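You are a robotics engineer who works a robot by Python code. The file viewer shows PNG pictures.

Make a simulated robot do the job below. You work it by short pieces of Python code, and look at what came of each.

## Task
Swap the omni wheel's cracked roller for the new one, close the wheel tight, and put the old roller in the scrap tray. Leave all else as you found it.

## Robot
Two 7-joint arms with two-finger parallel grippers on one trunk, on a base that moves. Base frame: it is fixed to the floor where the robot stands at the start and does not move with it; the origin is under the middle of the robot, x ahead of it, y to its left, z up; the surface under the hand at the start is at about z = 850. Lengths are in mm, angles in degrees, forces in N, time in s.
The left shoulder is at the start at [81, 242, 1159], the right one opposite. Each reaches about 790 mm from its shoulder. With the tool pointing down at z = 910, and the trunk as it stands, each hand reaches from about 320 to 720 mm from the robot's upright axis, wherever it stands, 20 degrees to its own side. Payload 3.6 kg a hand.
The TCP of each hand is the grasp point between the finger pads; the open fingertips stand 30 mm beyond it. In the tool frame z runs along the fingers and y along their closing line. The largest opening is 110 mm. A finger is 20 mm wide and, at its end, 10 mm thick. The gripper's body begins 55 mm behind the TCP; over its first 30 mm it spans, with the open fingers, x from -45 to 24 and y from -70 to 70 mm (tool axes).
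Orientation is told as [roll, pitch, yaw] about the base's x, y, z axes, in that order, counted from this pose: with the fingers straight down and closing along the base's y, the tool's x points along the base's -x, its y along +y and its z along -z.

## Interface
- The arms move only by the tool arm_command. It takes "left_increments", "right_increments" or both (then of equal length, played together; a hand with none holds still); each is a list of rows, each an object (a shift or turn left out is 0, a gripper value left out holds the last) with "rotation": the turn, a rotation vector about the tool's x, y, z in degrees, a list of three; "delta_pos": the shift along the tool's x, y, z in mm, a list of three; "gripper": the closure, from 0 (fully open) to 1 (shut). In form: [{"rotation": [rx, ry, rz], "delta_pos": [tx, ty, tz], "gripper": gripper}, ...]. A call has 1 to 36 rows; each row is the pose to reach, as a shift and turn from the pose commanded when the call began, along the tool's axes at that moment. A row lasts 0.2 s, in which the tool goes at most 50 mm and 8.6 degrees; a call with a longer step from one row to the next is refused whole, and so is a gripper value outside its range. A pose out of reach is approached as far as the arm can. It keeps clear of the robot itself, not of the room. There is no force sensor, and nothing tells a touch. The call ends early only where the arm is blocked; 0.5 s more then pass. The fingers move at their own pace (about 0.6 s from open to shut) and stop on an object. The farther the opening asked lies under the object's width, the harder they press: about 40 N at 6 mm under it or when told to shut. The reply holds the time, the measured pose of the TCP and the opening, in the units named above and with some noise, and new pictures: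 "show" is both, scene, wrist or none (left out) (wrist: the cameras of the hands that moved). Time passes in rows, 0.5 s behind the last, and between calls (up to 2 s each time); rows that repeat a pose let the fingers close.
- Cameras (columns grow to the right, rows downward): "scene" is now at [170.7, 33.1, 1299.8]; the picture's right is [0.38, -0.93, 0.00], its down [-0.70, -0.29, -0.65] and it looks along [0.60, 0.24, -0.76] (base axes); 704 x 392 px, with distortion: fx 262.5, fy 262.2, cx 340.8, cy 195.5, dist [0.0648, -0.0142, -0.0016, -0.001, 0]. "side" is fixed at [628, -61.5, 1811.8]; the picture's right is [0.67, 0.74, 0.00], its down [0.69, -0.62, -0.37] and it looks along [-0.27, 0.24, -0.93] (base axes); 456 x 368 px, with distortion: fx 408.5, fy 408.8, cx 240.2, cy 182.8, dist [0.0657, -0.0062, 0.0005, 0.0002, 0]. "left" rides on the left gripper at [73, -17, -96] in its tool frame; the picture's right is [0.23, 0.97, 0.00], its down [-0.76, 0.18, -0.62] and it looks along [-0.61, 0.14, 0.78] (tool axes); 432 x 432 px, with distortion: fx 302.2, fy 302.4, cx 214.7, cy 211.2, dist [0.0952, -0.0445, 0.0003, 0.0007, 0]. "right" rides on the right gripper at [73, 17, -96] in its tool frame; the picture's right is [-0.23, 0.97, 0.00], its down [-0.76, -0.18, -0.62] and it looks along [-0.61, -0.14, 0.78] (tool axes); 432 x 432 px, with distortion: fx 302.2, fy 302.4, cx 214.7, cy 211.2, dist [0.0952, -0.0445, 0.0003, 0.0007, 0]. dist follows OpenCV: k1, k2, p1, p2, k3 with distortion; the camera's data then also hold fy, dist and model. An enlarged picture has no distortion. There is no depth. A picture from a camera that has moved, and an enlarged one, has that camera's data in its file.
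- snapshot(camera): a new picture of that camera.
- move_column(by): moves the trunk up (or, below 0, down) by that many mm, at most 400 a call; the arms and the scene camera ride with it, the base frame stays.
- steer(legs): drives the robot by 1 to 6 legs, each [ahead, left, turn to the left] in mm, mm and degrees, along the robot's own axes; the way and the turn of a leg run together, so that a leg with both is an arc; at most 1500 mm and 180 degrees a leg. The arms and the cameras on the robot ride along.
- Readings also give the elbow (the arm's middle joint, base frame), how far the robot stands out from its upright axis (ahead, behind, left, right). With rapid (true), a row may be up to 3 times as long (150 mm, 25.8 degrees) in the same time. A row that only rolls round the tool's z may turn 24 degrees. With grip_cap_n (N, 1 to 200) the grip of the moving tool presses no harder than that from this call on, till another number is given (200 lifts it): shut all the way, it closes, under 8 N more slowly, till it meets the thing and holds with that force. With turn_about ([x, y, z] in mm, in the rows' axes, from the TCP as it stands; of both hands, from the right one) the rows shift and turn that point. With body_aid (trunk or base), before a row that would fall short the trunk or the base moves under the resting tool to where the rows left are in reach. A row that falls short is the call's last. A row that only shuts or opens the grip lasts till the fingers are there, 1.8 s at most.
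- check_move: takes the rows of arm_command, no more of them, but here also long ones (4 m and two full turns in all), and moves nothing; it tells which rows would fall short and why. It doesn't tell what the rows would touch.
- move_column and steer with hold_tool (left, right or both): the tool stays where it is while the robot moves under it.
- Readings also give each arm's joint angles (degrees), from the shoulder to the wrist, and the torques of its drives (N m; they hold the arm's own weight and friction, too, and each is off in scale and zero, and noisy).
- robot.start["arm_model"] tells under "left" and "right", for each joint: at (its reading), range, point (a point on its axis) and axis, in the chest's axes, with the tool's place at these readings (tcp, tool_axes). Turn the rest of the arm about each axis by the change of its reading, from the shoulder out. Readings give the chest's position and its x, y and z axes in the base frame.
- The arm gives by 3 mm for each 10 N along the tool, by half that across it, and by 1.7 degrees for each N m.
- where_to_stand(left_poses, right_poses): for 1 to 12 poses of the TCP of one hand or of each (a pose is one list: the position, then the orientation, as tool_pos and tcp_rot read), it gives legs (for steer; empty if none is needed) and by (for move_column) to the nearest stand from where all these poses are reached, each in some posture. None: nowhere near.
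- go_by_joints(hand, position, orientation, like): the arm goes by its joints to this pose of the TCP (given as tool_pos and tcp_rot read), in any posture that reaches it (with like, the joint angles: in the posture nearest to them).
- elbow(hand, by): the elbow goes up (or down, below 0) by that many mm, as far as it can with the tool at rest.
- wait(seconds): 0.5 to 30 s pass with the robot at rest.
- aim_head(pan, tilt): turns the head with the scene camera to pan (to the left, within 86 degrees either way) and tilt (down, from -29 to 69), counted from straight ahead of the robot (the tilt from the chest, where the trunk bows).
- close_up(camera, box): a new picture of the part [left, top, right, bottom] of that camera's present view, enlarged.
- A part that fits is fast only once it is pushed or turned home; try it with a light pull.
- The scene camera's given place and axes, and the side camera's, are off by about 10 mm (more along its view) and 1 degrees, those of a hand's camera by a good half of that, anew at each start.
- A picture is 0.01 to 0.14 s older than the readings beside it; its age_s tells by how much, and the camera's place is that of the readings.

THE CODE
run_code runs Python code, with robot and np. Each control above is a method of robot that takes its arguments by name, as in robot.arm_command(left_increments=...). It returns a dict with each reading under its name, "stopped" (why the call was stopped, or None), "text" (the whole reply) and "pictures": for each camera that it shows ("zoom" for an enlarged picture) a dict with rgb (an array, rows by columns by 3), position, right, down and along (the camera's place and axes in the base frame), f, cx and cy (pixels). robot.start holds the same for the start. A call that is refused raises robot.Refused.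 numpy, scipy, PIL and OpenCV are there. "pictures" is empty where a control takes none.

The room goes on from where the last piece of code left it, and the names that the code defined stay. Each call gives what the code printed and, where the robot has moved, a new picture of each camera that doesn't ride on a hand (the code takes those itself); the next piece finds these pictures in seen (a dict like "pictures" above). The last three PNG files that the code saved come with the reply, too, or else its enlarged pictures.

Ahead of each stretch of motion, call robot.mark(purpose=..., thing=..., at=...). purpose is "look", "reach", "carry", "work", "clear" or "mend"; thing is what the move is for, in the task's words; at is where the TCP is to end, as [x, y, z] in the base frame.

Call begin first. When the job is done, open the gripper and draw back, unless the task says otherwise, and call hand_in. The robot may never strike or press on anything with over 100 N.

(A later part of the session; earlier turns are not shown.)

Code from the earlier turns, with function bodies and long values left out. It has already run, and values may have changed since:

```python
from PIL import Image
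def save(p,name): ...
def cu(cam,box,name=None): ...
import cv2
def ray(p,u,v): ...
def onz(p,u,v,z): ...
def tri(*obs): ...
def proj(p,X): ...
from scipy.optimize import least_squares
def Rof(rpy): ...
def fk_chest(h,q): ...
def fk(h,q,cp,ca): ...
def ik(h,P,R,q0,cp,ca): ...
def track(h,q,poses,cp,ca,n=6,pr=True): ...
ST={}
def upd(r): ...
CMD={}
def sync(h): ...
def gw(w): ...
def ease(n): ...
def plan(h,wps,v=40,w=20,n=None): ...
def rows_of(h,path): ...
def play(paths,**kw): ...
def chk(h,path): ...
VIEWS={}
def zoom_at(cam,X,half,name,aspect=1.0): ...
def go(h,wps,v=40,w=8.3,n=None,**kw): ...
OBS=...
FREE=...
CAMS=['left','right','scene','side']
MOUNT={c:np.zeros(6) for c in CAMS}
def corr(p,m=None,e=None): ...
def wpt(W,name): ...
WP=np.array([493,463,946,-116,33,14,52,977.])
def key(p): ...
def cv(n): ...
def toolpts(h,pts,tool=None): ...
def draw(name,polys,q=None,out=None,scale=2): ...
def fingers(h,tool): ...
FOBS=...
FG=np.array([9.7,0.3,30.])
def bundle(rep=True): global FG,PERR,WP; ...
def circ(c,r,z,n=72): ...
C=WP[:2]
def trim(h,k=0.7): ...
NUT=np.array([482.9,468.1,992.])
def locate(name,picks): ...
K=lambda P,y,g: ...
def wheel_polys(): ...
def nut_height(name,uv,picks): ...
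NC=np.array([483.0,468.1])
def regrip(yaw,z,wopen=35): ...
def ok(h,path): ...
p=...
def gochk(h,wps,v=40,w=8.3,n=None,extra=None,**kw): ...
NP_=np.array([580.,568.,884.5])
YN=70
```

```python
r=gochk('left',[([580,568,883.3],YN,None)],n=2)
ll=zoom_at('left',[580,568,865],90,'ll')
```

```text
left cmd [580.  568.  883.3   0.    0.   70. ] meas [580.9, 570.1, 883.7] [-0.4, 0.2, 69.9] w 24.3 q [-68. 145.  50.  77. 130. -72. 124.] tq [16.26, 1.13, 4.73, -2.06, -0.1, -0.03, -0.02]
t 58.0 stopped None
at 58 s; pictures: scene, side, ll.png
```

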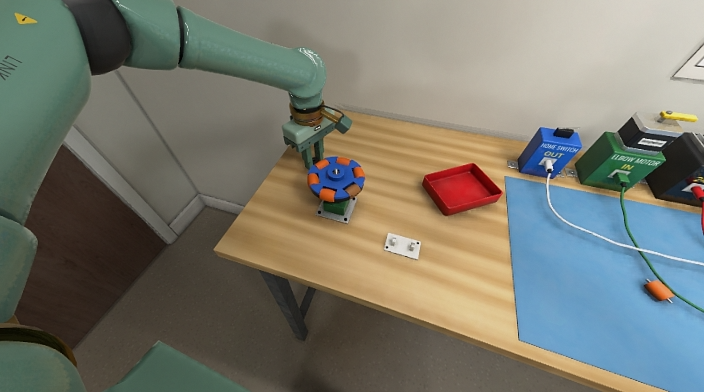

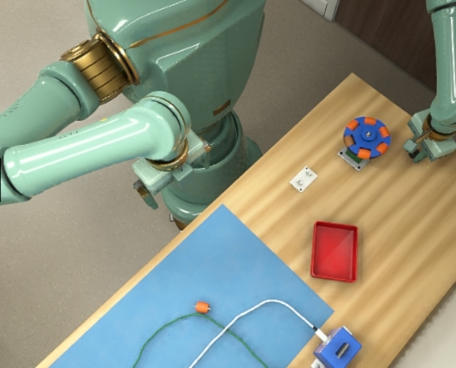

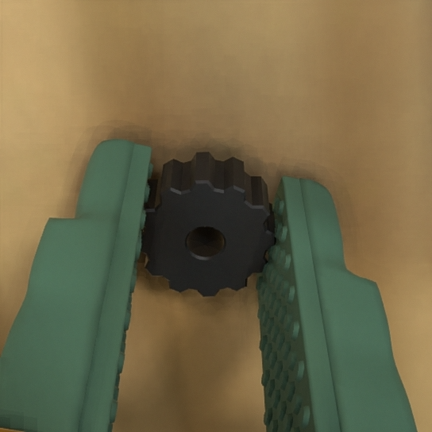

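```python
NUT_REST=dict(cmd=CMD['left']['p'].copy(),meas=np.array(ST['left_tool_pos']))
robot.mark(purpose='clear',thing="wheel's nut",at=[580,568,884])
r=play({'left':[K(CMD['left']['p'],YN,gw(44))]})
lm=zoom_at('left',[580,568,865],90,'lm')
HUB=np.r_[NC,978.6]
robot.mark(purpose='reach',thing="wheel's cover",at=HUB.tolist())
r=gochk('left',[([580,568,915],YN,None),([570,560,985],YN,None),([535,522,1015],YN,None),([490,475,1015],YN,None),(np.r_[NC-[0,1],1000],YN,None),(HUB-[0,1,-1.5],YN,None)],v=[25,40,40,40,22,12])
ln=zoom_at('left',np.r_[NC,952],90,'ln')
sd2=zoom_at('side',[540,520,900],45,'sd2',1.24)
print(proj(cv('ln'),[wpt(WP,f'{k}{n}') for k in range(6) for n in ('i-','i+')]))
```

```text
left cmd [580.  568.  883.3   0.    0.   70. ] meas [579.7, 570.1, 882.9] [-0.3, 0.3, 69.9] w 44.0 q [-68. 145.  50.  78. 129. -72. 124.] tq [17.06, 0.36, 6.18, -2.42, 0.01, 0.0, 0.05]
t 58.9 stopped None
left cmd [483.  467.1 980.1   0.    0.   70. ] meas [484.3, 469.1, 980.0] [-0.3, 0.3, 69.9] w 44.0 q [-49. 146.  50. 107. 132. -75. 151.] tq [14.4, 1.61, 6.73, -2.25, -0.12, 0.19, 0.06]
t 61.4 stopped None
[[337.58  88.6 ]
 [189.39  33.73]
 [139.7   42.65]
 [ 31.99 139.51]
 [ 23.28 178.74]
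 [ 66.2  292.33]
 [ 95.09 316.46]
 [212.74 349.31]
 [250.11 344.52]
 [352.31 281.5 ]
 [371.25 249.46]
 [364.37 124.06]]
at 61 s; pictures: scene, side, lm.png, ln.png, sd2.png
```

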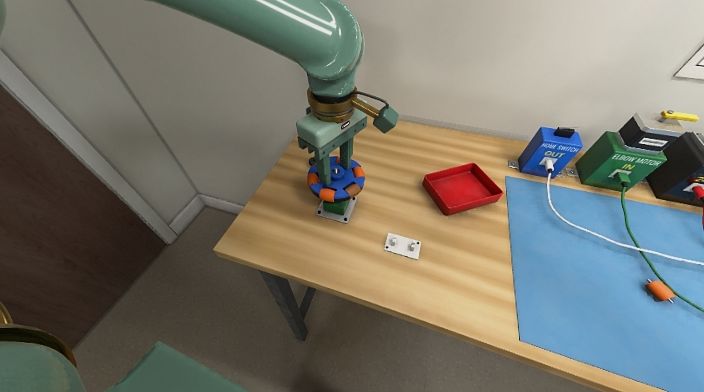

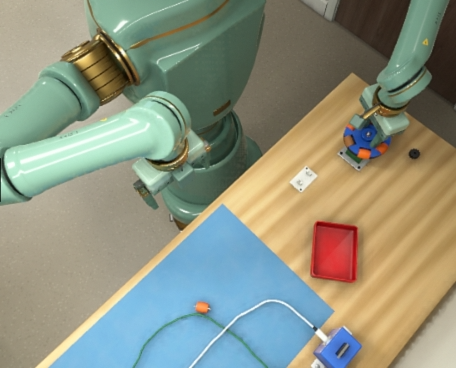

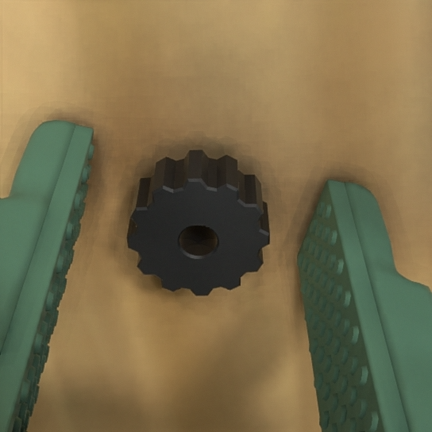

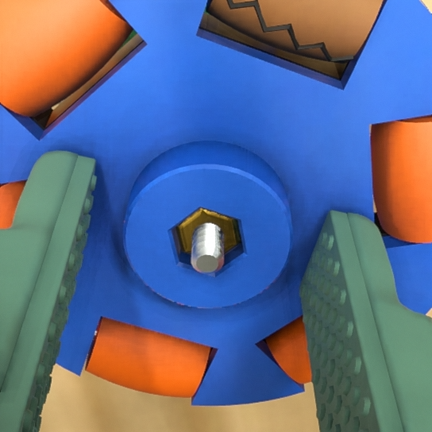

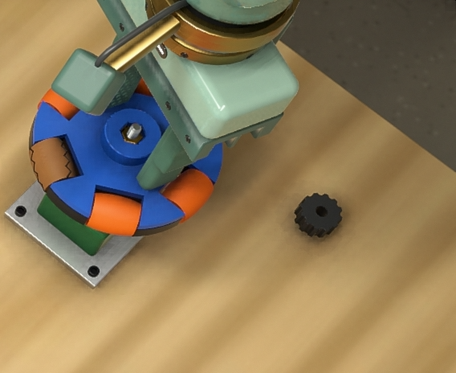

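```python
Pt=locate('ln',{'0i-':(343,88.5),'0i+':(196.5,35),'1i-':(146,43),'1i+':(39,140),'3i-':(101,317),'3i+':(218,349),'4i-':(255,344),'5i+':(371,124)})
o,d=ray(cv('ln'),206.5,264);t=((C-o[:2])@d[:2])/(d[:2]@d[:2]);print('stud top',o+t*d)
CMD['left']['p']=Pt.copy();CMD['left']['rpy']=np.array([-0.25,0.25,69.9])
HUB=np.r_[C,978.6]
robot.mark(purpose='reach',thing="wheel's cover",at=HUB.tolist())
r=play({'left':[K(HUB,YN,gw(39)),K(HUB,YN,gw(35)),K(HUB,YN,1.0)]})
lo_=zoom_at('left',np.r_[NC,952],110,'lo')
s15=zoom_at('scene',[NUT[0],NUT[1],955],28,'s15',1.8)
print(proj(cv('lo'),[wpt(WP,f'{k}{n}') for k in range(6) for n in ('i-','i+')]))
draw('s15',wheel_polys())
```

```text
res [ 0.7  0.4 -0.3 -0.6  0.6  0.3 -0.3 -0.1 -0.3 -0.6 -0.1  0.1  0.3  0.3 -0.7  0.3] e [ 1.06 -0.31  0.31 -0.   -0.   -0.05] tool read [484.3 469.1 980. ] tool seen [485.42 468.78 980.31]
stud top [482.99 468.03 963.89]
left cmd [482.88 468.05 978.6    0.     0.    70.  ] meas [481.7, 468.1, 977.5] [-0.1, -0.2, 69.9] w 30.8 q [-48. 147.  50. 108. 132. -75. 151.] tq [13.39, 1.87, 5.52, -0.56, 0.55, -0.04, 0.07]
t 62.1 stopped None
[[314.47 110.99]
 [192.25  66.49]
 [151.33  73.89]
 [ 63.09 153.24]
 [ 56.13 185.24]
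 [ 91.99 277.56]
 [115.83 297.09]
 [212.54 323.49]
 [243.2  319.52]
 [326.96 268.1 ]
 [342.47 242.01]
 [336.59 139.87]]
at 62 s; pictures: scene, side, lo.png, s15.png, s15_o.png
```

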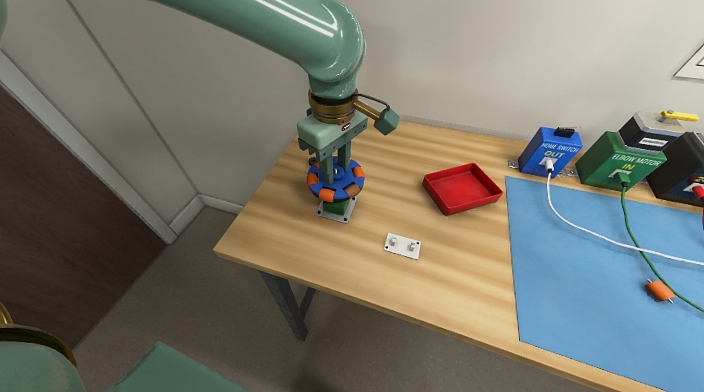

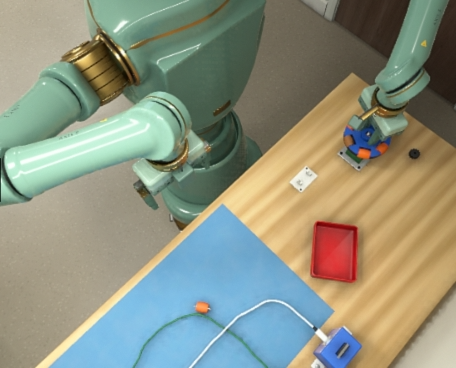

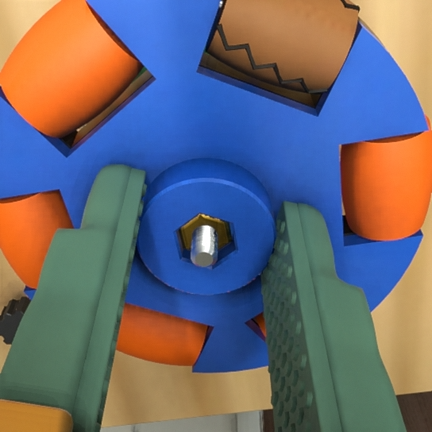

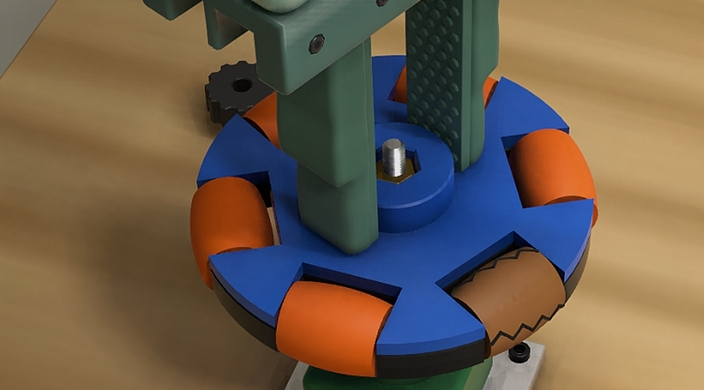

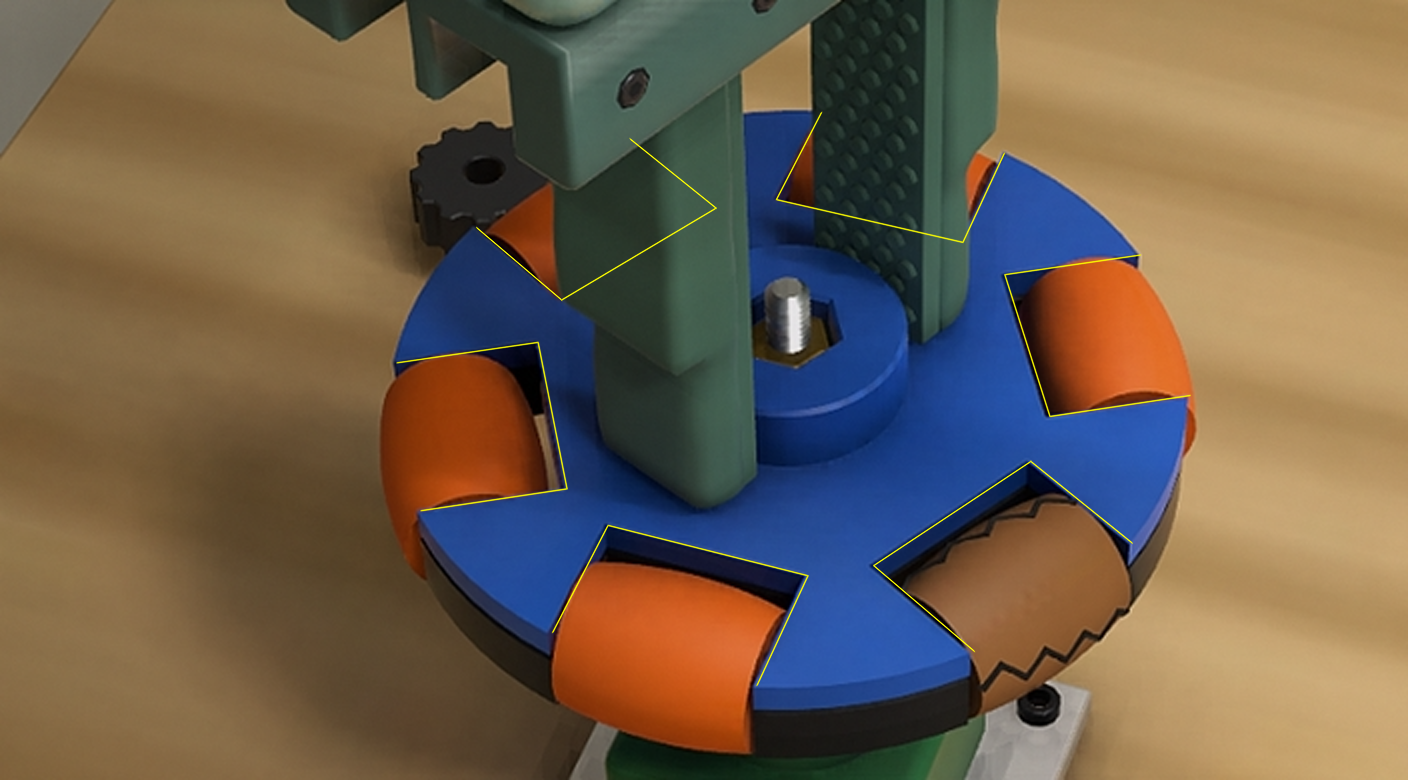

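```python
Pt=locate('lo',{'0i-':(318,115),'0i+':(196.5,70),'1i-':(156,78),'1i+':(67,157),'2i-':(60,189),'3i+':(213,327),'4i-':(245,322),'5i+':(340.5,144),'5i-':(343,246)})
COVER=dict(seen=Pt.copy(),cmd=CMD['left']['p'].copy(),meas=np.array(ST['left_tool_pos']),rpy=np.array(ST['left_tcp_rot']),tq=np.array(ST['left_joint torques']))
robot.mark(purpose='carry',thing="wheel's cover",at=(HUB+[0,0,45]).tolist())
r=gochk('left',[(HUB+[0,0,24],YN,None),(HUB+[0,0,45],YN,None)],v=[6,14])
lp=zoom_at('left',np.r_[NC,985],140,'lp')
s16=zoom_at('scene',[NUT[0],NUT[1],965],36,'s16',1.8)
```

```text
res [-0.4  0.3 -0.5  0.9 -0.8  0.1 -0.3 -0.2 -0.5 -0.5  1.8 -0.8  0.4  0.3 -1.  -0.   1.8 -0.5] e [ 0.72 -0.86 -0.15 -0.03 -0.01  0.11] tool read [481.7 468.1 977.5] tool seen [482.29 467.2  977.31]
left cmd [ 482.88  468.05 1023.6     0.      0.     70.  ] meas [480.5, 469.8, 1023.5] [0.1, -0.2, 69.9] w 30.8 q [-43. 146.  51. 107. 140. -81. 151.] tq [14.85, 1.45, 6.22, -2.46, -0.15, 0.12, 0.07]
t 64.0 stopped None
at 64 s; pictures: scene, side, lp.png, s16.png
```

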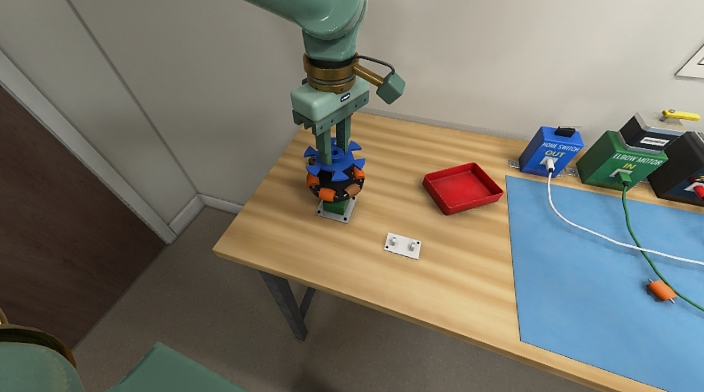

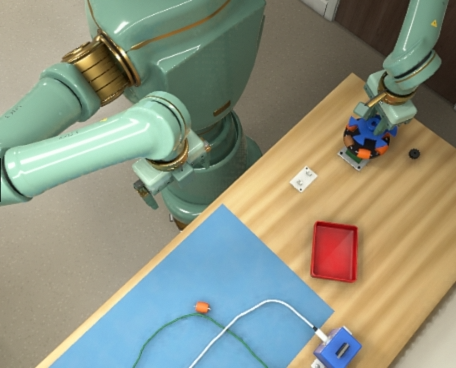

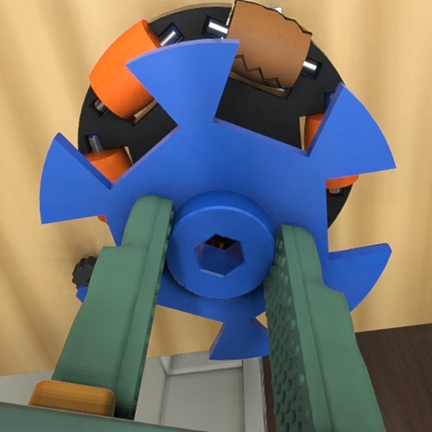

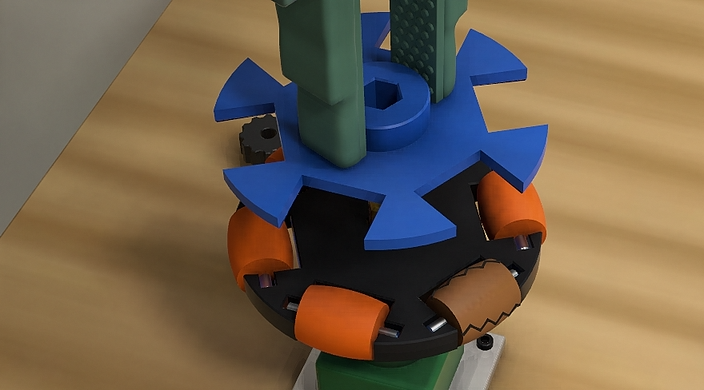

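```python
CMD['right']['p']=np.array([345.5,37.0,1135.6]);CMD['right']['rpy']=np.array([0,0.1,-0.4])
PARK=np.array([445,660,1025.])
pl_=plan('left',[(PARK,YN,None)],v=30,w=8.3)
pr_=plan('right',[([440,335,1070],-100,gw(46))],v=40,w=8.3)
yR=WP[3]
print(ok('left',pl_),ok('right',pr_+[K([463,429,1030],yR,.6),K([463,429,970],yR,.6),K([463,429,1020],yR,.6),K([622,235,1000],yR,.6),K([622,235,900],yR,.6),K([622,235,1000],yR,.6),K([510,-72,960],-53,.6),K([510,-72,895],-53,.6)]))
```

```text
(True, 'every row is in reach') (False, 'right hand would fall short: row 14, 15, 16, 17 (row 14: the arm would meet the other arm; short by 102.0 mm and 16.0 degrees; another posture of the arm reaches the last pose; with body_aid the robot looks for a place from which the rows are in reach)')
at 64 s; pictures: scene, side
```

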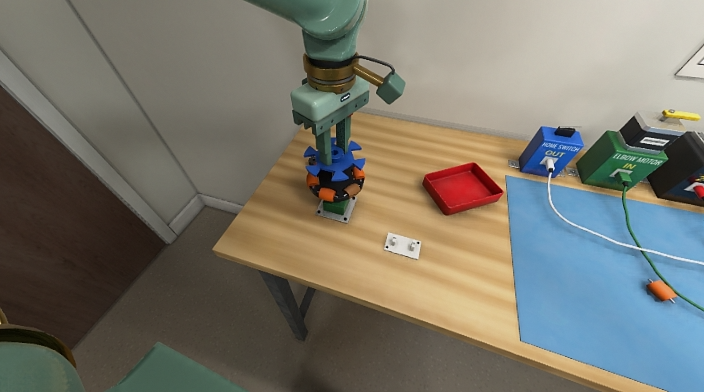

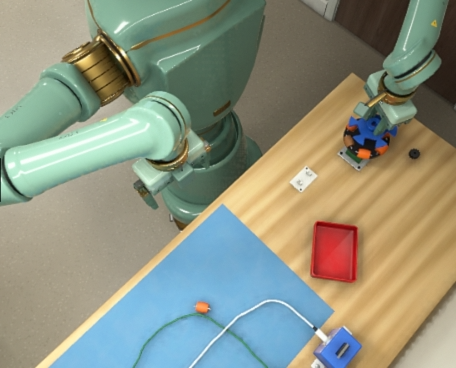

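```python
def ok2(paths):
    n=max(len(p) for p in paths.values())
    t=robot.check_move(**{h+'_increments':rows_of(h,list(p)+[p[-1]]*(n-len(p))) for h,p in paths.items()})['text'];return t.startswith('every row'),t
pr_=plan('right',[([430,300,1095],-85,gw(60)),([461,425,1050],yR,gw(40))],v=40,w=8.3)
g=ok2({'left':pl_,'right':pr_+[K([463,429,1030],yR,.6),K([463,429,970],yR,.6),K([463,429,1020],yR,.6),K([622,235,1000],yR,.6),K([622,235,900],yR,.6),K([622,235,1000],yR,.6),K([510,-72,960],-53,.6),K([510,-72,895],-53,.6)]});print(g,len(pl_),len(pr_))
if g[0]:
    robot.mark(purpose='reach',thing="cracked roller",at=[463,429,974])
    r=play({'left':pl_,'right':pr_},show='wrist')
    save(r['pictures']['right'],'r_full.png')
    ra=zoom_at('right',[478,458,943],100,'ra')
    s17=zoom_at('scene',[NUT[0],NUT[1],945],25,'s17',1.8)
```

```text
(True, 'every row is in reach') 8 15
left cmd [ 445.  660. 1025.    0.    0.   70.] meas [443.1, 660.6, 1024.5] [0.0, -0.2, 69.9] w 30.8 q [-31. 114.  41. 112. 135. -97. 136.] tq [10.29, 6.9, 7.27, -1.58, -0.06, 0.01, 0.03]
right cmd [ 461.    425.   1050.      0.      0.   -116.58] meas [463.9, 424.3, 1050.7] [0.0, -0.4, -116.8] w 40.1 q [ 118.  -15.  -98.   62. -102.  106.  -22.] tq [14.18, 4.38, 6.27, -2.16, -0.19, -0.12, 0.02]
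t 67.5 stopped None
at 68 s; pictures: scene, side, r_full.png, ra.png, s17.png
```

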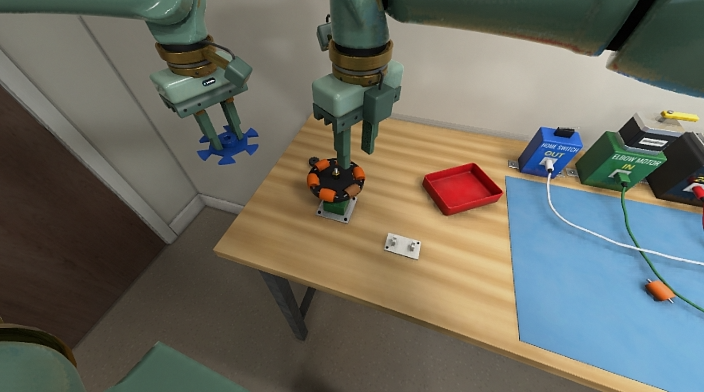

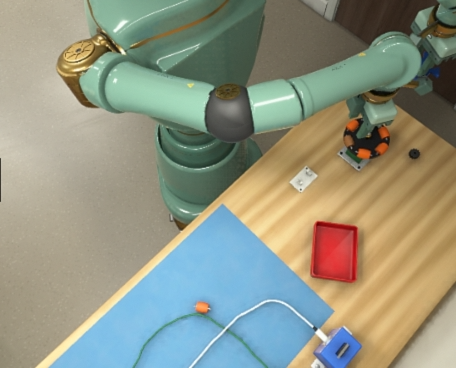

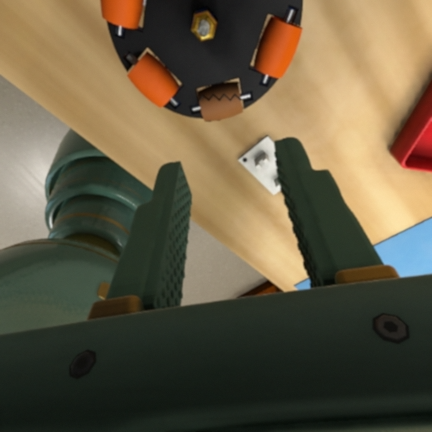

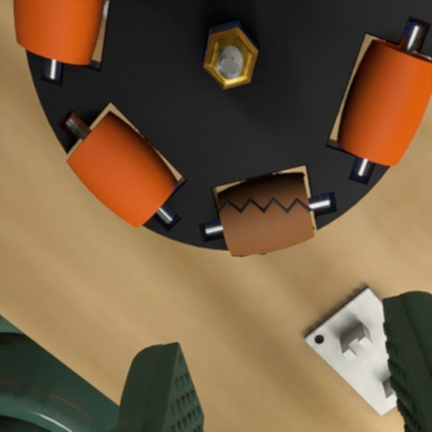

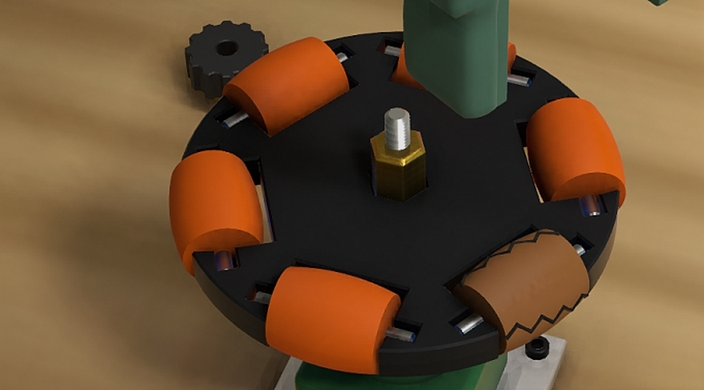

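```python
def bright(name,g=0.5,scale=2,out=None):
    im=np.asarray(VIEWS[name]['rgb']).astype(float)/255
    im=cv2.resize((im**g*255).astype(np.uint8),None,fx=scale,fy=scale,interpolation=cv2.INTER_CUBIC)
    Image.fromarray(im).save(out or name+'_b.png')
s18=zoom_at('scene',[463,429,941],13,'s18',1.8)
f3=zoom_at('right',toolpts('right',[0,-22,22])[0],36,'f3');f4=zoom_at('right',toolpts('right',[0,22,22])[0],36,'f4')
bright('ra');bright('s17')
Image.fromarray(np.hstack([f3['rgb'],f4['rgb']]).astype(np.uint8)).resize((1728,864),Image.BICUBIC).save('f34.png')
```

```text
at 68 s; pictures: ra_b.png, s17_b.png, f34.png
```

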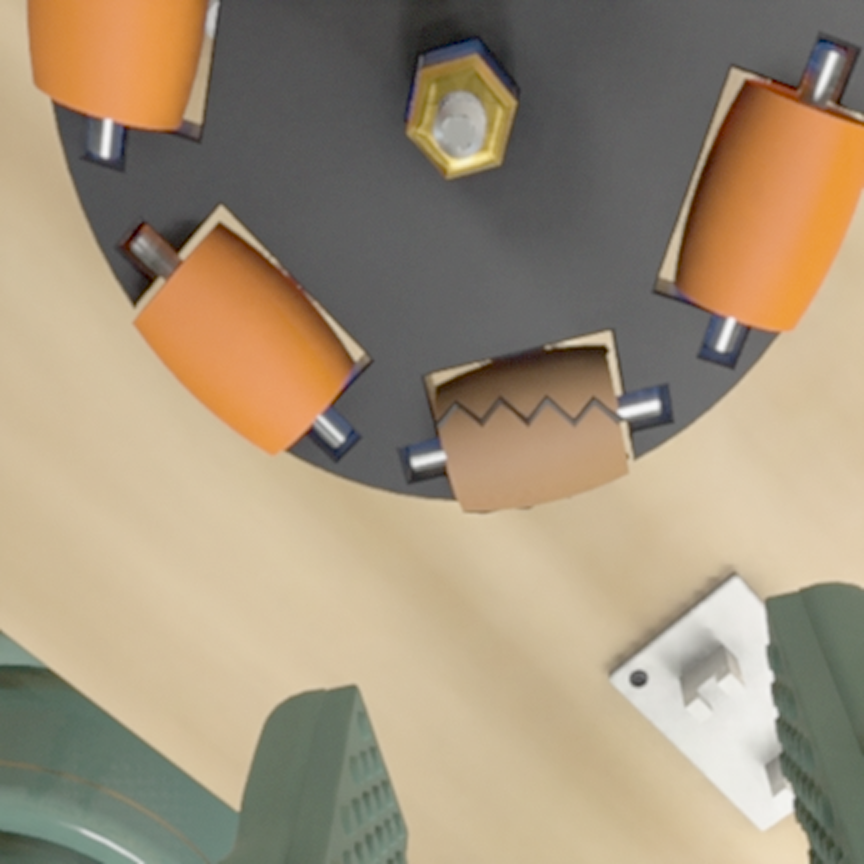

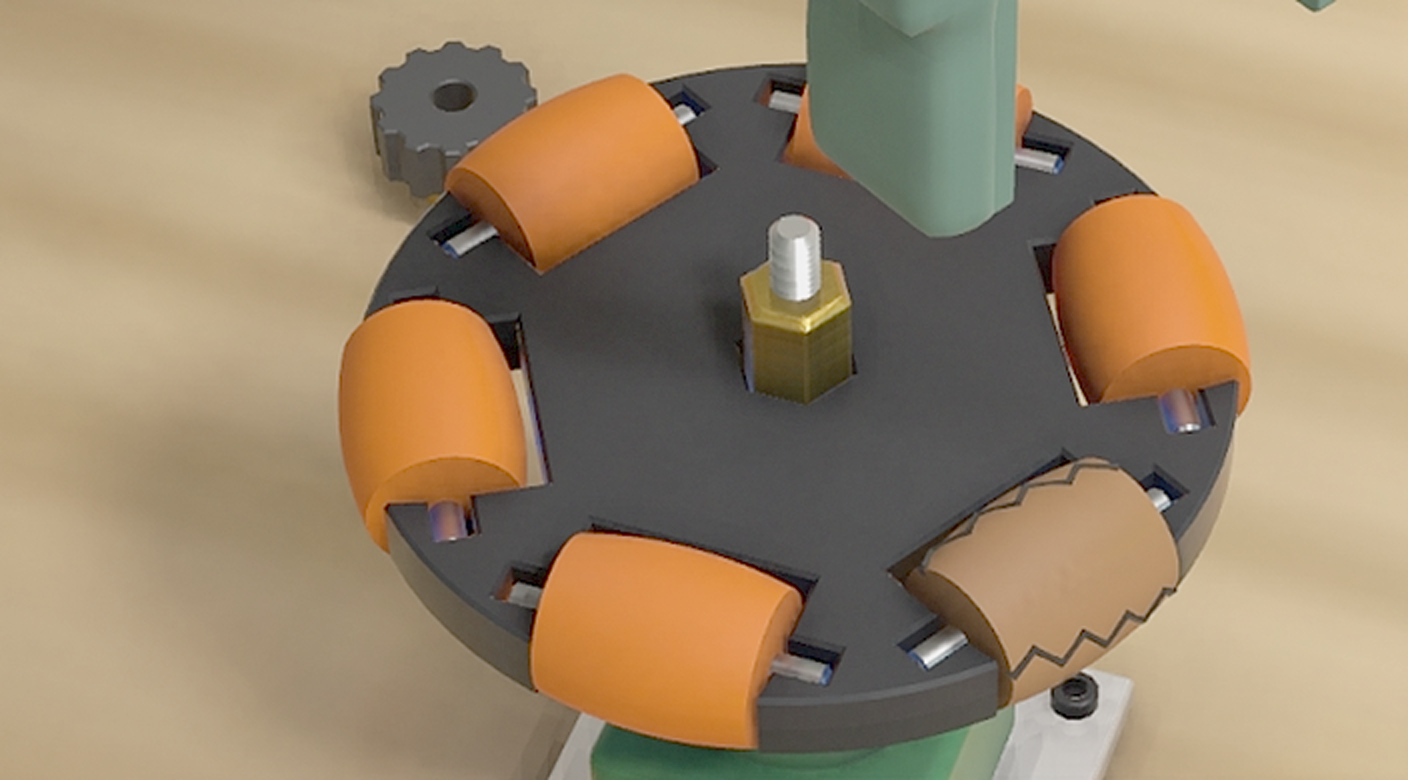

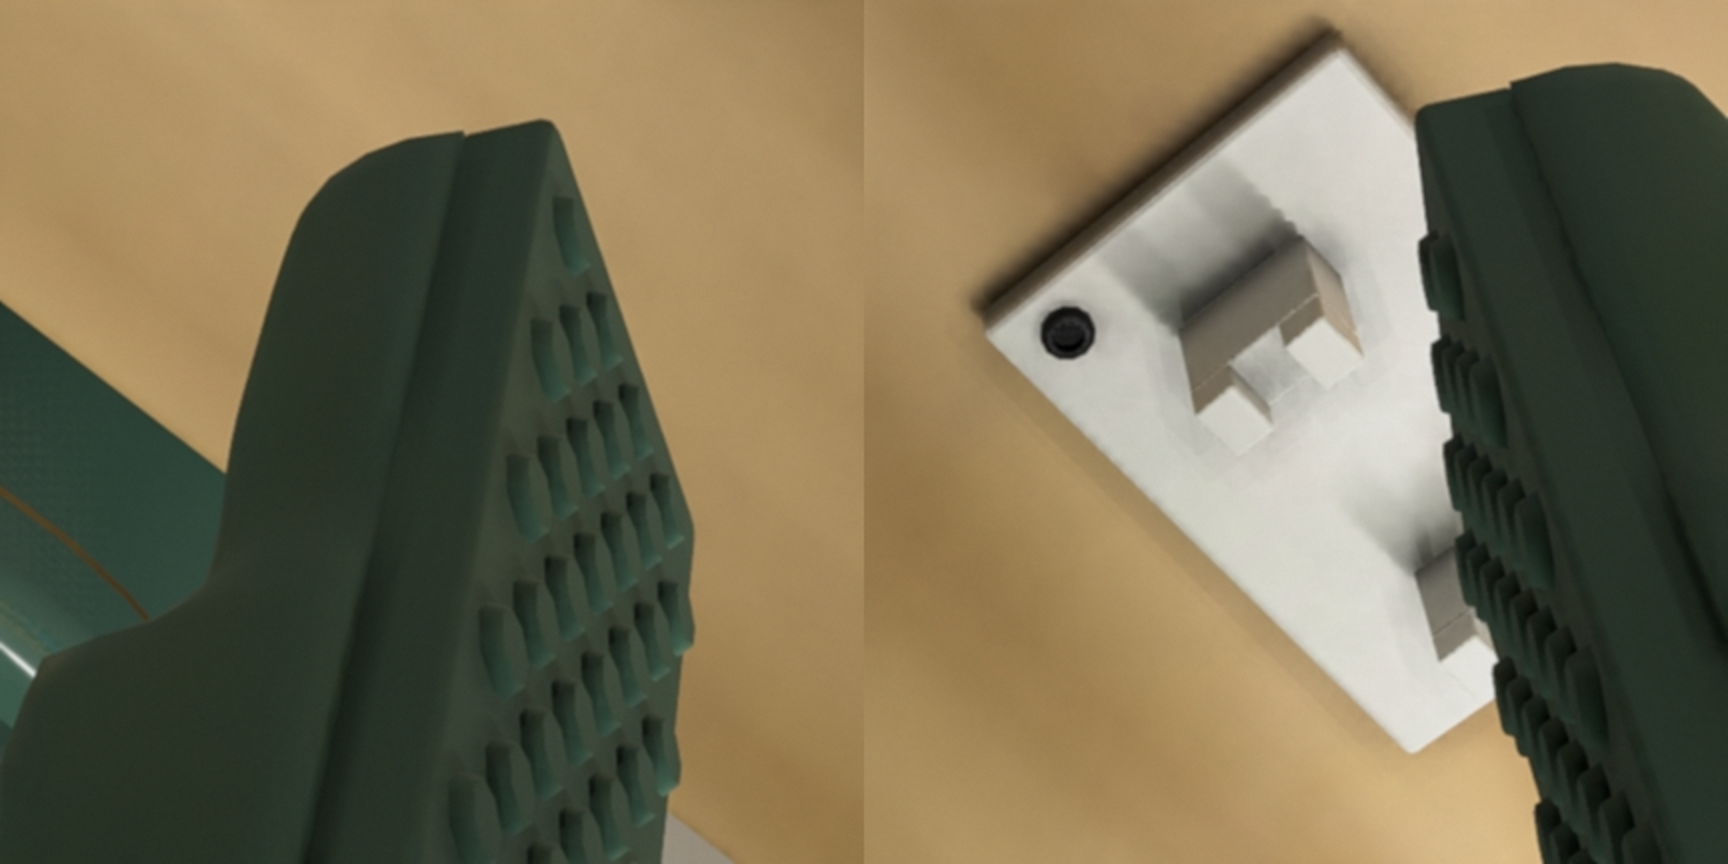

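```python
XP=np.array([943.,44.5,2.6,20.5,963.9])  # plate top, slot radius, slot half width, slot half length, stud top
def wpt(W,name,X=None):
    X=XP if X is None else X
    cx,cy,zc,th,ri,hw,ro,zn=W[:8];z=zc
    if name=='nut': return np.array([cx,cy,zn])
    if name=='stud': return np.array([cx,cy,X[4]])
    if name[0]=='S':
        k=int(name[1]);t=X[3]*(1 if name[2]=='+' else -1);r=X[1]+X[2]*(1 if name[3]=='o' else -1);z=X[0]
    else:
        if name[0]=='B': name=name[1:];z=X[0]
        k=int(name[0]);r=ri if name[1]=='i' else ro;t=hw if name[2]=='+' else -hw
    a=np.radians(th+60*k)
    return np.array([cx+r*np.cos(a)-t*np.sin(a),cy+r*np.sin(a)+t*np.cos(a),z])
half=lambda d:{k:((u+.5)/2-.5,(v+.5)/2-.5) for k,(u,v) in d.items()}
OBS['ra']=half({'B0i-':(423,376),'B0i+':(613,326),'B0o+':(635,461),'B1i-':(652,293),'B1i+':(730,64),'B5i+':(374,362),'B5i-':(221,202),'B5o-':(133,305),'B4i+':(201,142),'S0-i':(398,449),'S0-o':(407,484),'S0+i':(668,382),'S0+o':(676,423),'S1-i':(697,357),'S1-o':(733,369),'S1+i':(817,32),'S1+o':(860,46),'S5+i':(361,437),'S5+o':(338,461),'S5-i':(146,220),'S5-o':(117,246),'S4+i':(125,171),'S4+o':(79,158),'stud':(458,133),'r-+':(638,678)})
OBS['f4']={'r-+':(102,166.5)}
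OBS['s17']=half({'B0i-':(888,571),'B0i+':(1066,451),'B0o-':(997,661),'B1i-':(1084,406),'B1i+':(1031,246),'B1o-':(1238,381),'B5i+':(820,579),'B5i-':(591,516),'B5o+':(758,699),'B4i+':(551,483),'B4i-':(520,314),'B4o+':(384,504),'B3i+':(540,272),'B3i-':(717,168),'B2i+':(781,161),'S0-i':(896,646),'S0-o':(927,670),'S0+i':(1158,467),'S0+o':(1190,488),'S5+i':(845,648),'S5+o':(828,686),'S5-i':(511,564),'S5-o':(491,598),'S3+o':(428,237),'S3+i':(453,259),'S3-o':(686,90),'S3-i':(711,108),'stud':(794,230),'b+-':(1075,690)})
OBS['lc']={'nut':(202,262),'2i+':(16,46),'1i-':(384,36),'0i+':(408,82),'4o+':(143,396),'5o-':(282,394)}
OBS['ld']={'nut':(203,255),'2i+':(16,39),'1i-':(388,28),'0i+':(412,75),'0i-':(396,223),'4o+':(148,388)}
OBS['ln']={'0i-':(343,88.5),'0i+':(196.5,35),'1i-':(146,43),'1i+':(39,140),'3i-':(101,317),'3i+':(218,349),'4i-':(255,344),'5i+':(371,124),'stud':(206.5,264)}
OBS['lg']=half({'0i-':(748,191),'0i+':(488,14),'1i-':(386,11),'1i+':(109,158),'2i-':(67,235),'2i+':(92,495),'5i+':(779,273),'5i-':(731,524)})
TR=f3['tool']
FOBS+=[('f3',TR,1,-1,(275.3,58.3)),('f3',TR,-1,-1,(346.8,261.3)),('f4',TR,1,1,(274.3,53.3))]
def bundle(rep=True):
    global WP,PERR,FG,XP
    keys=sorted({key(VIEWS[v]) for v in list(OBS)+[o[0] for o in FOBS]});fn=list(FREE)
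    x0=np.r_[WP,np.concatenate([MOUNT[c] for c in CAMS]),np.concatenate([FREE[n] for n in fn]),np.zeros(6*len(keys)),XP,FG]
    def unpack(x):
        W=x[:8];M=dict(zip(CAMS,x[8:32].reshape(4,6)));F=dict(zip(fn,x[32:32+3*len(fn)].reshape(-1,3)));E=dict(zip(keys,x[32+3*len(fn):-8].reshape(-1,6)));return W,M,F,E,x[-8:-3],x[-3:]
    def f(x,rep=False):
        W,M,F,E,XX,G=unpack(x);res=[]
        for v,o in OBS.items():
            p=VIEWS[v];q=corr(p,M[p['cam']],E[key(p)])
            X=np.array([F[n] if n in F else wpt(W,n,XX) for n in o]);d=proj(q,X)-np.array(list(o.values()))
            res.append(d.ravel()/1.2)
            if rep: print(v,'%.1f'%np.sqrt((d**2).mean()),[(n,dd.round(1).tolist()) for n,dd in zip(o,d) if np.abs(dd).max()>3.5] or '',end=' | ')
        for v,T,sx,sy,uv in FOBS:
            p=VIEWS[v];own=p['cam'] in('left','right');q=corr(p,M[p['cam']],None if own else E[key(p)])
            d=proj(q,toolpts(None,[sx*G[0],sy*(T[2]/2+G[1]),G[2]],T))[0]-uv
            res.append(d/(p['f']/600+0.5 if own else 4))
            if rep: print('F',v,d.round(1),end=' ')
        res.append((G-[9.7,0.3,30])/[.5,.4,.3])
        for c in CAMS: res.append(M[c]/(np.array([4,4,6,.5,.5,.5]) if c in('left','right') else np.array([7,7,12,.8,.8,.8])))
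        for k in keys: res.append(E[k]/(np.array([.55,.55,.55,.12,.12,.12]) if k[0] in('left','right') else np.array([1,1,1,.15,.15,.15])))
        return np.concatenate(res)
    s=least_squares(f,x0,loss='soft_l1',f_scale=2.0,x_scale='jac',max_nfev=25);f(s.x,rep)
    W,M,F,E,XX,G=unpack(s.x);WP=W.copy();MOUNT.update(M);FREE.update(F);PERR.update(E);FG=G.copy();XP=XX.copy()
    sd=np.sqrt(np.diag(np.linalg.inv(s.jac.T@s.jac)))
    print('\nW',W,'sd',sd[:8],'\nX',XX,'finger',G);[print(c,M[c],sd[8+6*i:14+6*i]) for i,c in enumerate(CAMS)];[print(n,F[n],sd[32+3*i:35+3*i]) for i,n in enumerate(fn)]
    for k in keys:
        if k[0] in('left','right'): print(k[0],np.array(k[1:4]),E[k])
bundle()
def roller(c,ang,L=26,r0=11,r1=9,pin=19,rp=1.75):
    a=np.radians(ang);u=np.array([np.cos(a),np.sin(a),0]);n=np.array([-np.sin(a),np.cos(a),0]);z=np.array([0,0,1.]);t=np.linspace(0,2*np.pi,49)[:,None]
    ring=lambda s,r: c+s*u+r*(np.cos(t)*n+np.sin(t)*z)
    return [ring(-L/2,r1),ring(0,r0),ring(L/2,r1),ring(-pin,rp),ring(pin,rp)]
def seat(k,z):
    a=np.radians(WP[3]+60*k);return np.array([WP[0]+XP[1]*np.cos(a),WP[1]+XP[1]*np.sin(a),z])
pol=sum([roller(seat(k,XP[0]-2),WP[3]+60*k+90) for k in range(6)],[])
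draw('s17',pol);draw('ra',pol)
```

```text
l1 1.0  | l2 0.2  | la1 0.9  | la2 0.5  | la3 0.2  | lb1 1.0  | lb2 0.0  | s2 0.8  | s1 0.7  | s3 0.1  | z6 1.1 [('0o+', [-1.7, -3.8])] | z1 0.3  | z3 0.4  | z2 1.0  | z8 0.6  | z4 0.8  | z5 1.0  | r1 0.8  | s4 0.6  | f1 0.4  | f2 1.0  | ra 1.3  | f4 0.2  | s17 1.1  | lc 0.6  | ld 0.5  | ln 0.6  | lg 0.8  | F f1 [ 2.7 -0.1] F f2 [ 2.7 -2.3] F f2 [5.4 0.9] F s4 [ 2.1 -0.2] F s1 [3.7 0.5] F s1 [ 2.1 -5.8] F s1 [ 0.3 -2.2] F z7 [-0.2  1. ] F f3 [ 2.4 -0.7] F f3 [-0.1 -0.8] F f4 [-1.6  1.1] 
W [ 482.5   467.89  947.42 -116.56   32.31   13.76   51.56  975.62] sd [0.27 0.28 0.57 0.13 0.08 0.04 0.11 0.57] 
X [941.92  44.14   2.76  20.63 964.09] finger [ 9.48  0.75 29.98]
left [ 3.06 -3.01 -0.59 -0.08 -0.04 -0.37] [0.33 0.37 0.65 0.1  0.11 0.12]
right [-5.76 -0.16  5.7   0.35 -0.25 -0.09] [0.44 0.5  0.85 0.17 0.16 0.18]
scene [-5.22  2.21 -1.27 -0.54 -0.73 -0.22] [0.92 0.87 1.18 0.11 0.12 0.13]
side [ 1.25  1.28 -1.17  0.23 -0.28  0.12] [4.78 5.41 3.24 0.32 0.31 0.32]
b-- [455.09 437.37 856.51] [0.57 0.49 1.07]
b-+ [451.71 494.87 856.83] [0.8 0.7 1.4]
b+- [513.07 440.76 856.6 ] [0.67 0.52 1.06]
r-+ [426.14 341.42 854.01] [0.4  0.36 0.75]
r+- [457.17 289.33 854.  ] [0.47 0.42 0.8 ]
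A [525.01 -62.36 864.1 ] [2.42 1.29 3.04]
B [494.71 -84.97 864.56] [2.37 1.47 3.25]
left [ 271.2  398.3 1226.7] [ 0.46 -0.28  0.27 -0.04 -0.11 -0.05]
left [ 474.2  396.7 1074.4] [ 0.53 -0.09  0.15  0.02 -0.06 -0.04]
left [ 480.1  528.9 1175.2] [-0.84 -0.73 -0.1  -0.08  0.07  0.02]
left [ 491.2  395.6 1089.3] [ 0.37 -0.79  0.   -0.07  0.   -0.5 ]
left [ 547.   432.3 1085.7] [ 0.16  0.5   0.31  0.06 -0.01 -0.03]
left [ 547.3  433.8 1088.2] [ 0.28  0.48 -0.6   0.02 -0.11  0.03]
left [ 548.3  419.8 1124.8] [ 0.04  0.16 -0.01  0.02 -0.02  0.1 ]
right [ 274.6   55.4 1230.4] [-0.17  0.03 -0.07  0.03  0.05 -0.03]
right [ 511.2  482.2 1145.8] [-0.3   0.08  0.26 -0.    0.07  0.02]
at 68 s; pictures: s17_o.png, ra_o.png
```

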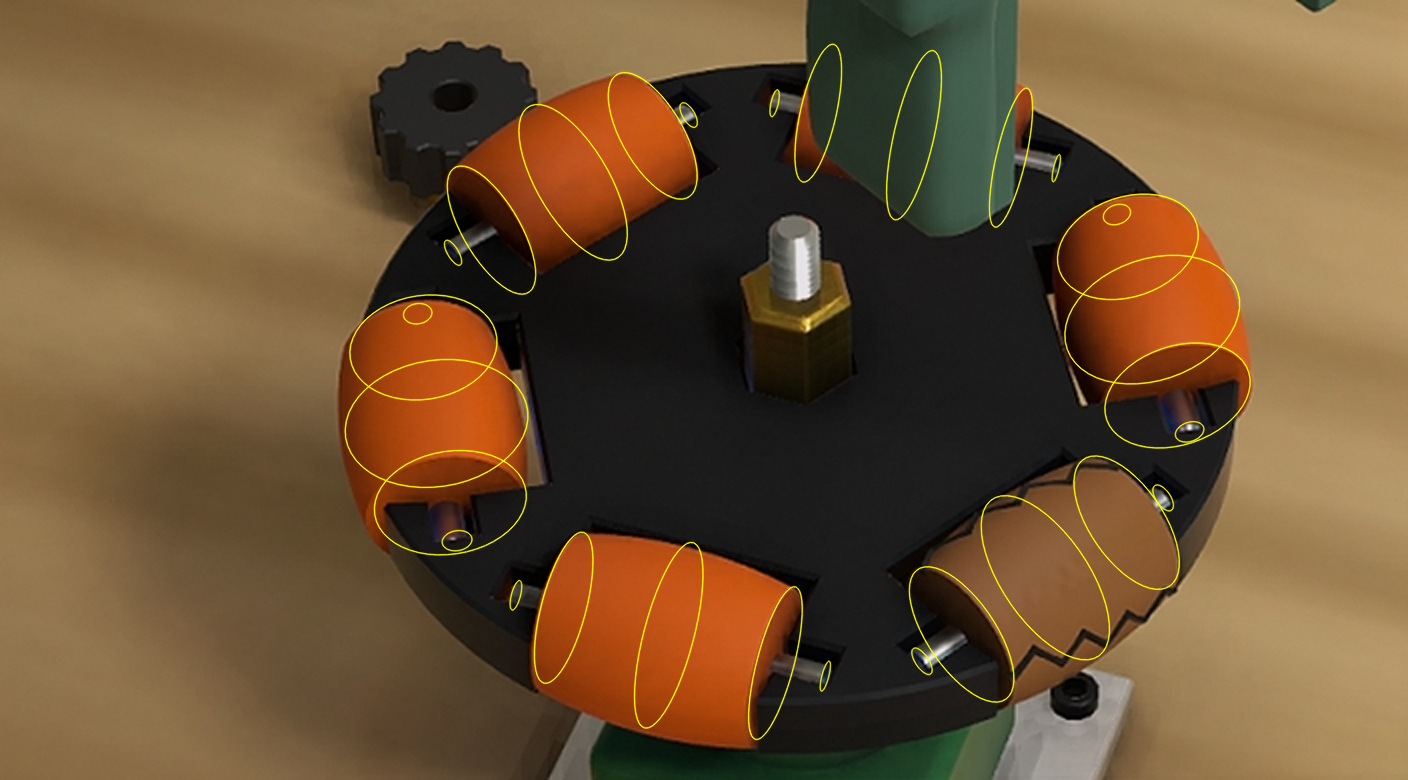

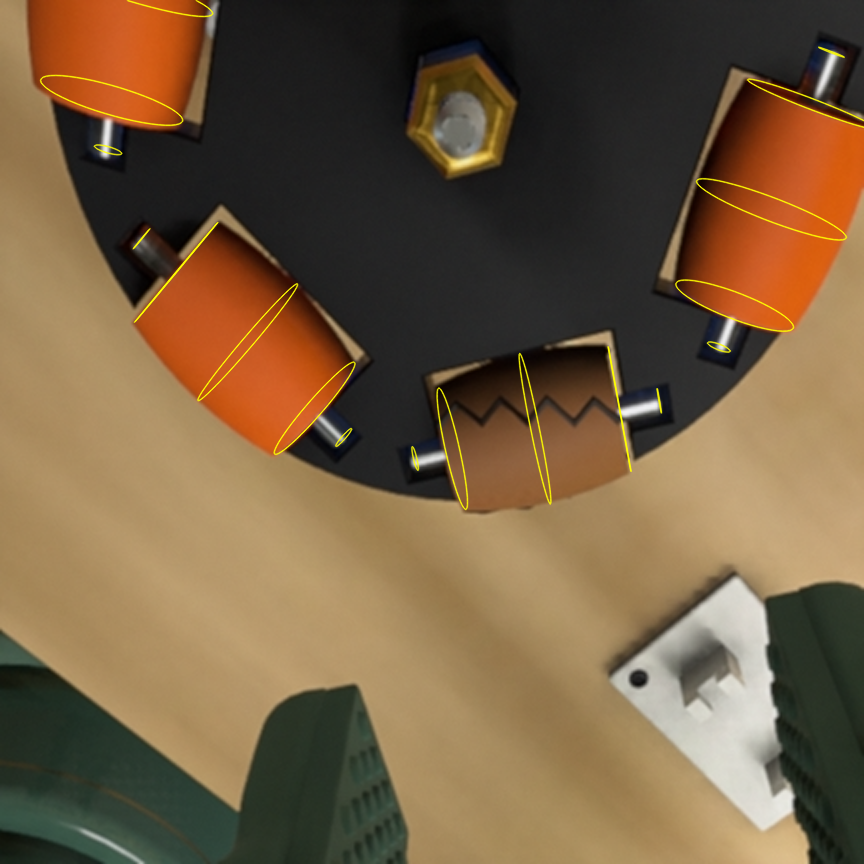

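```python
C=WP[:2].copy();yR=WP[3]
SEAT=seat(0,XP[0]-2.2);print(SEAT)
CMD['right']['p']=np.array([463.6,424.4,1050.9]);CMD['right']['rpy']=np.array([0,-0.33,-116.75])
robot.mark(purpose='reach',thing="cracked roller",at=[SEAT[0],SEAT[1],972.8])
r=gochk('right',[([SEAT[0],SEAT[1],995],yR,gw(35)),([SEAT[0],SEAT[1],976],yR,gw(34))],v=[28,11])
rb=zoom_at('right',seat(0,945)+[3,6,0],85,'rb')
s19=zoom_at('scene',[470,440,945],20,'s19',1.8)
def plate_polys(ks=range(6)):
    o=[]
    for k in ks:
        o.append(np.array([wpt(WP,f'B{k}{n}') for n in('o-','i-','i+','o+')]))
        o.append(np.array([wpt(WP,f'S{k}{n}') for n in('-i','-o','+o','+i','-i')]))
    return o
bright('rb');draw('rb',plate_polys());draw('s19',plate_polys()+fingers('right',rb['tool']))
```

```text
[462.77 428.41 939.72]
right cmd [ 462.77  428.41  976.      0.      0.   -116.56] meas [461.5, 427.7, 976.5] [0.1, 0.1, -116.3] w 34.6 q [ 110.  -15. -102.   65. -105.   97.  -16.] tq [14.54, 2.9, 6.59, -1.63, -0.09, -0.02, -0.01]
t 70.0 stopped None
at 70 s; pictures: scene, side, rb_b.png, rb_o.png, s19_o.png
```

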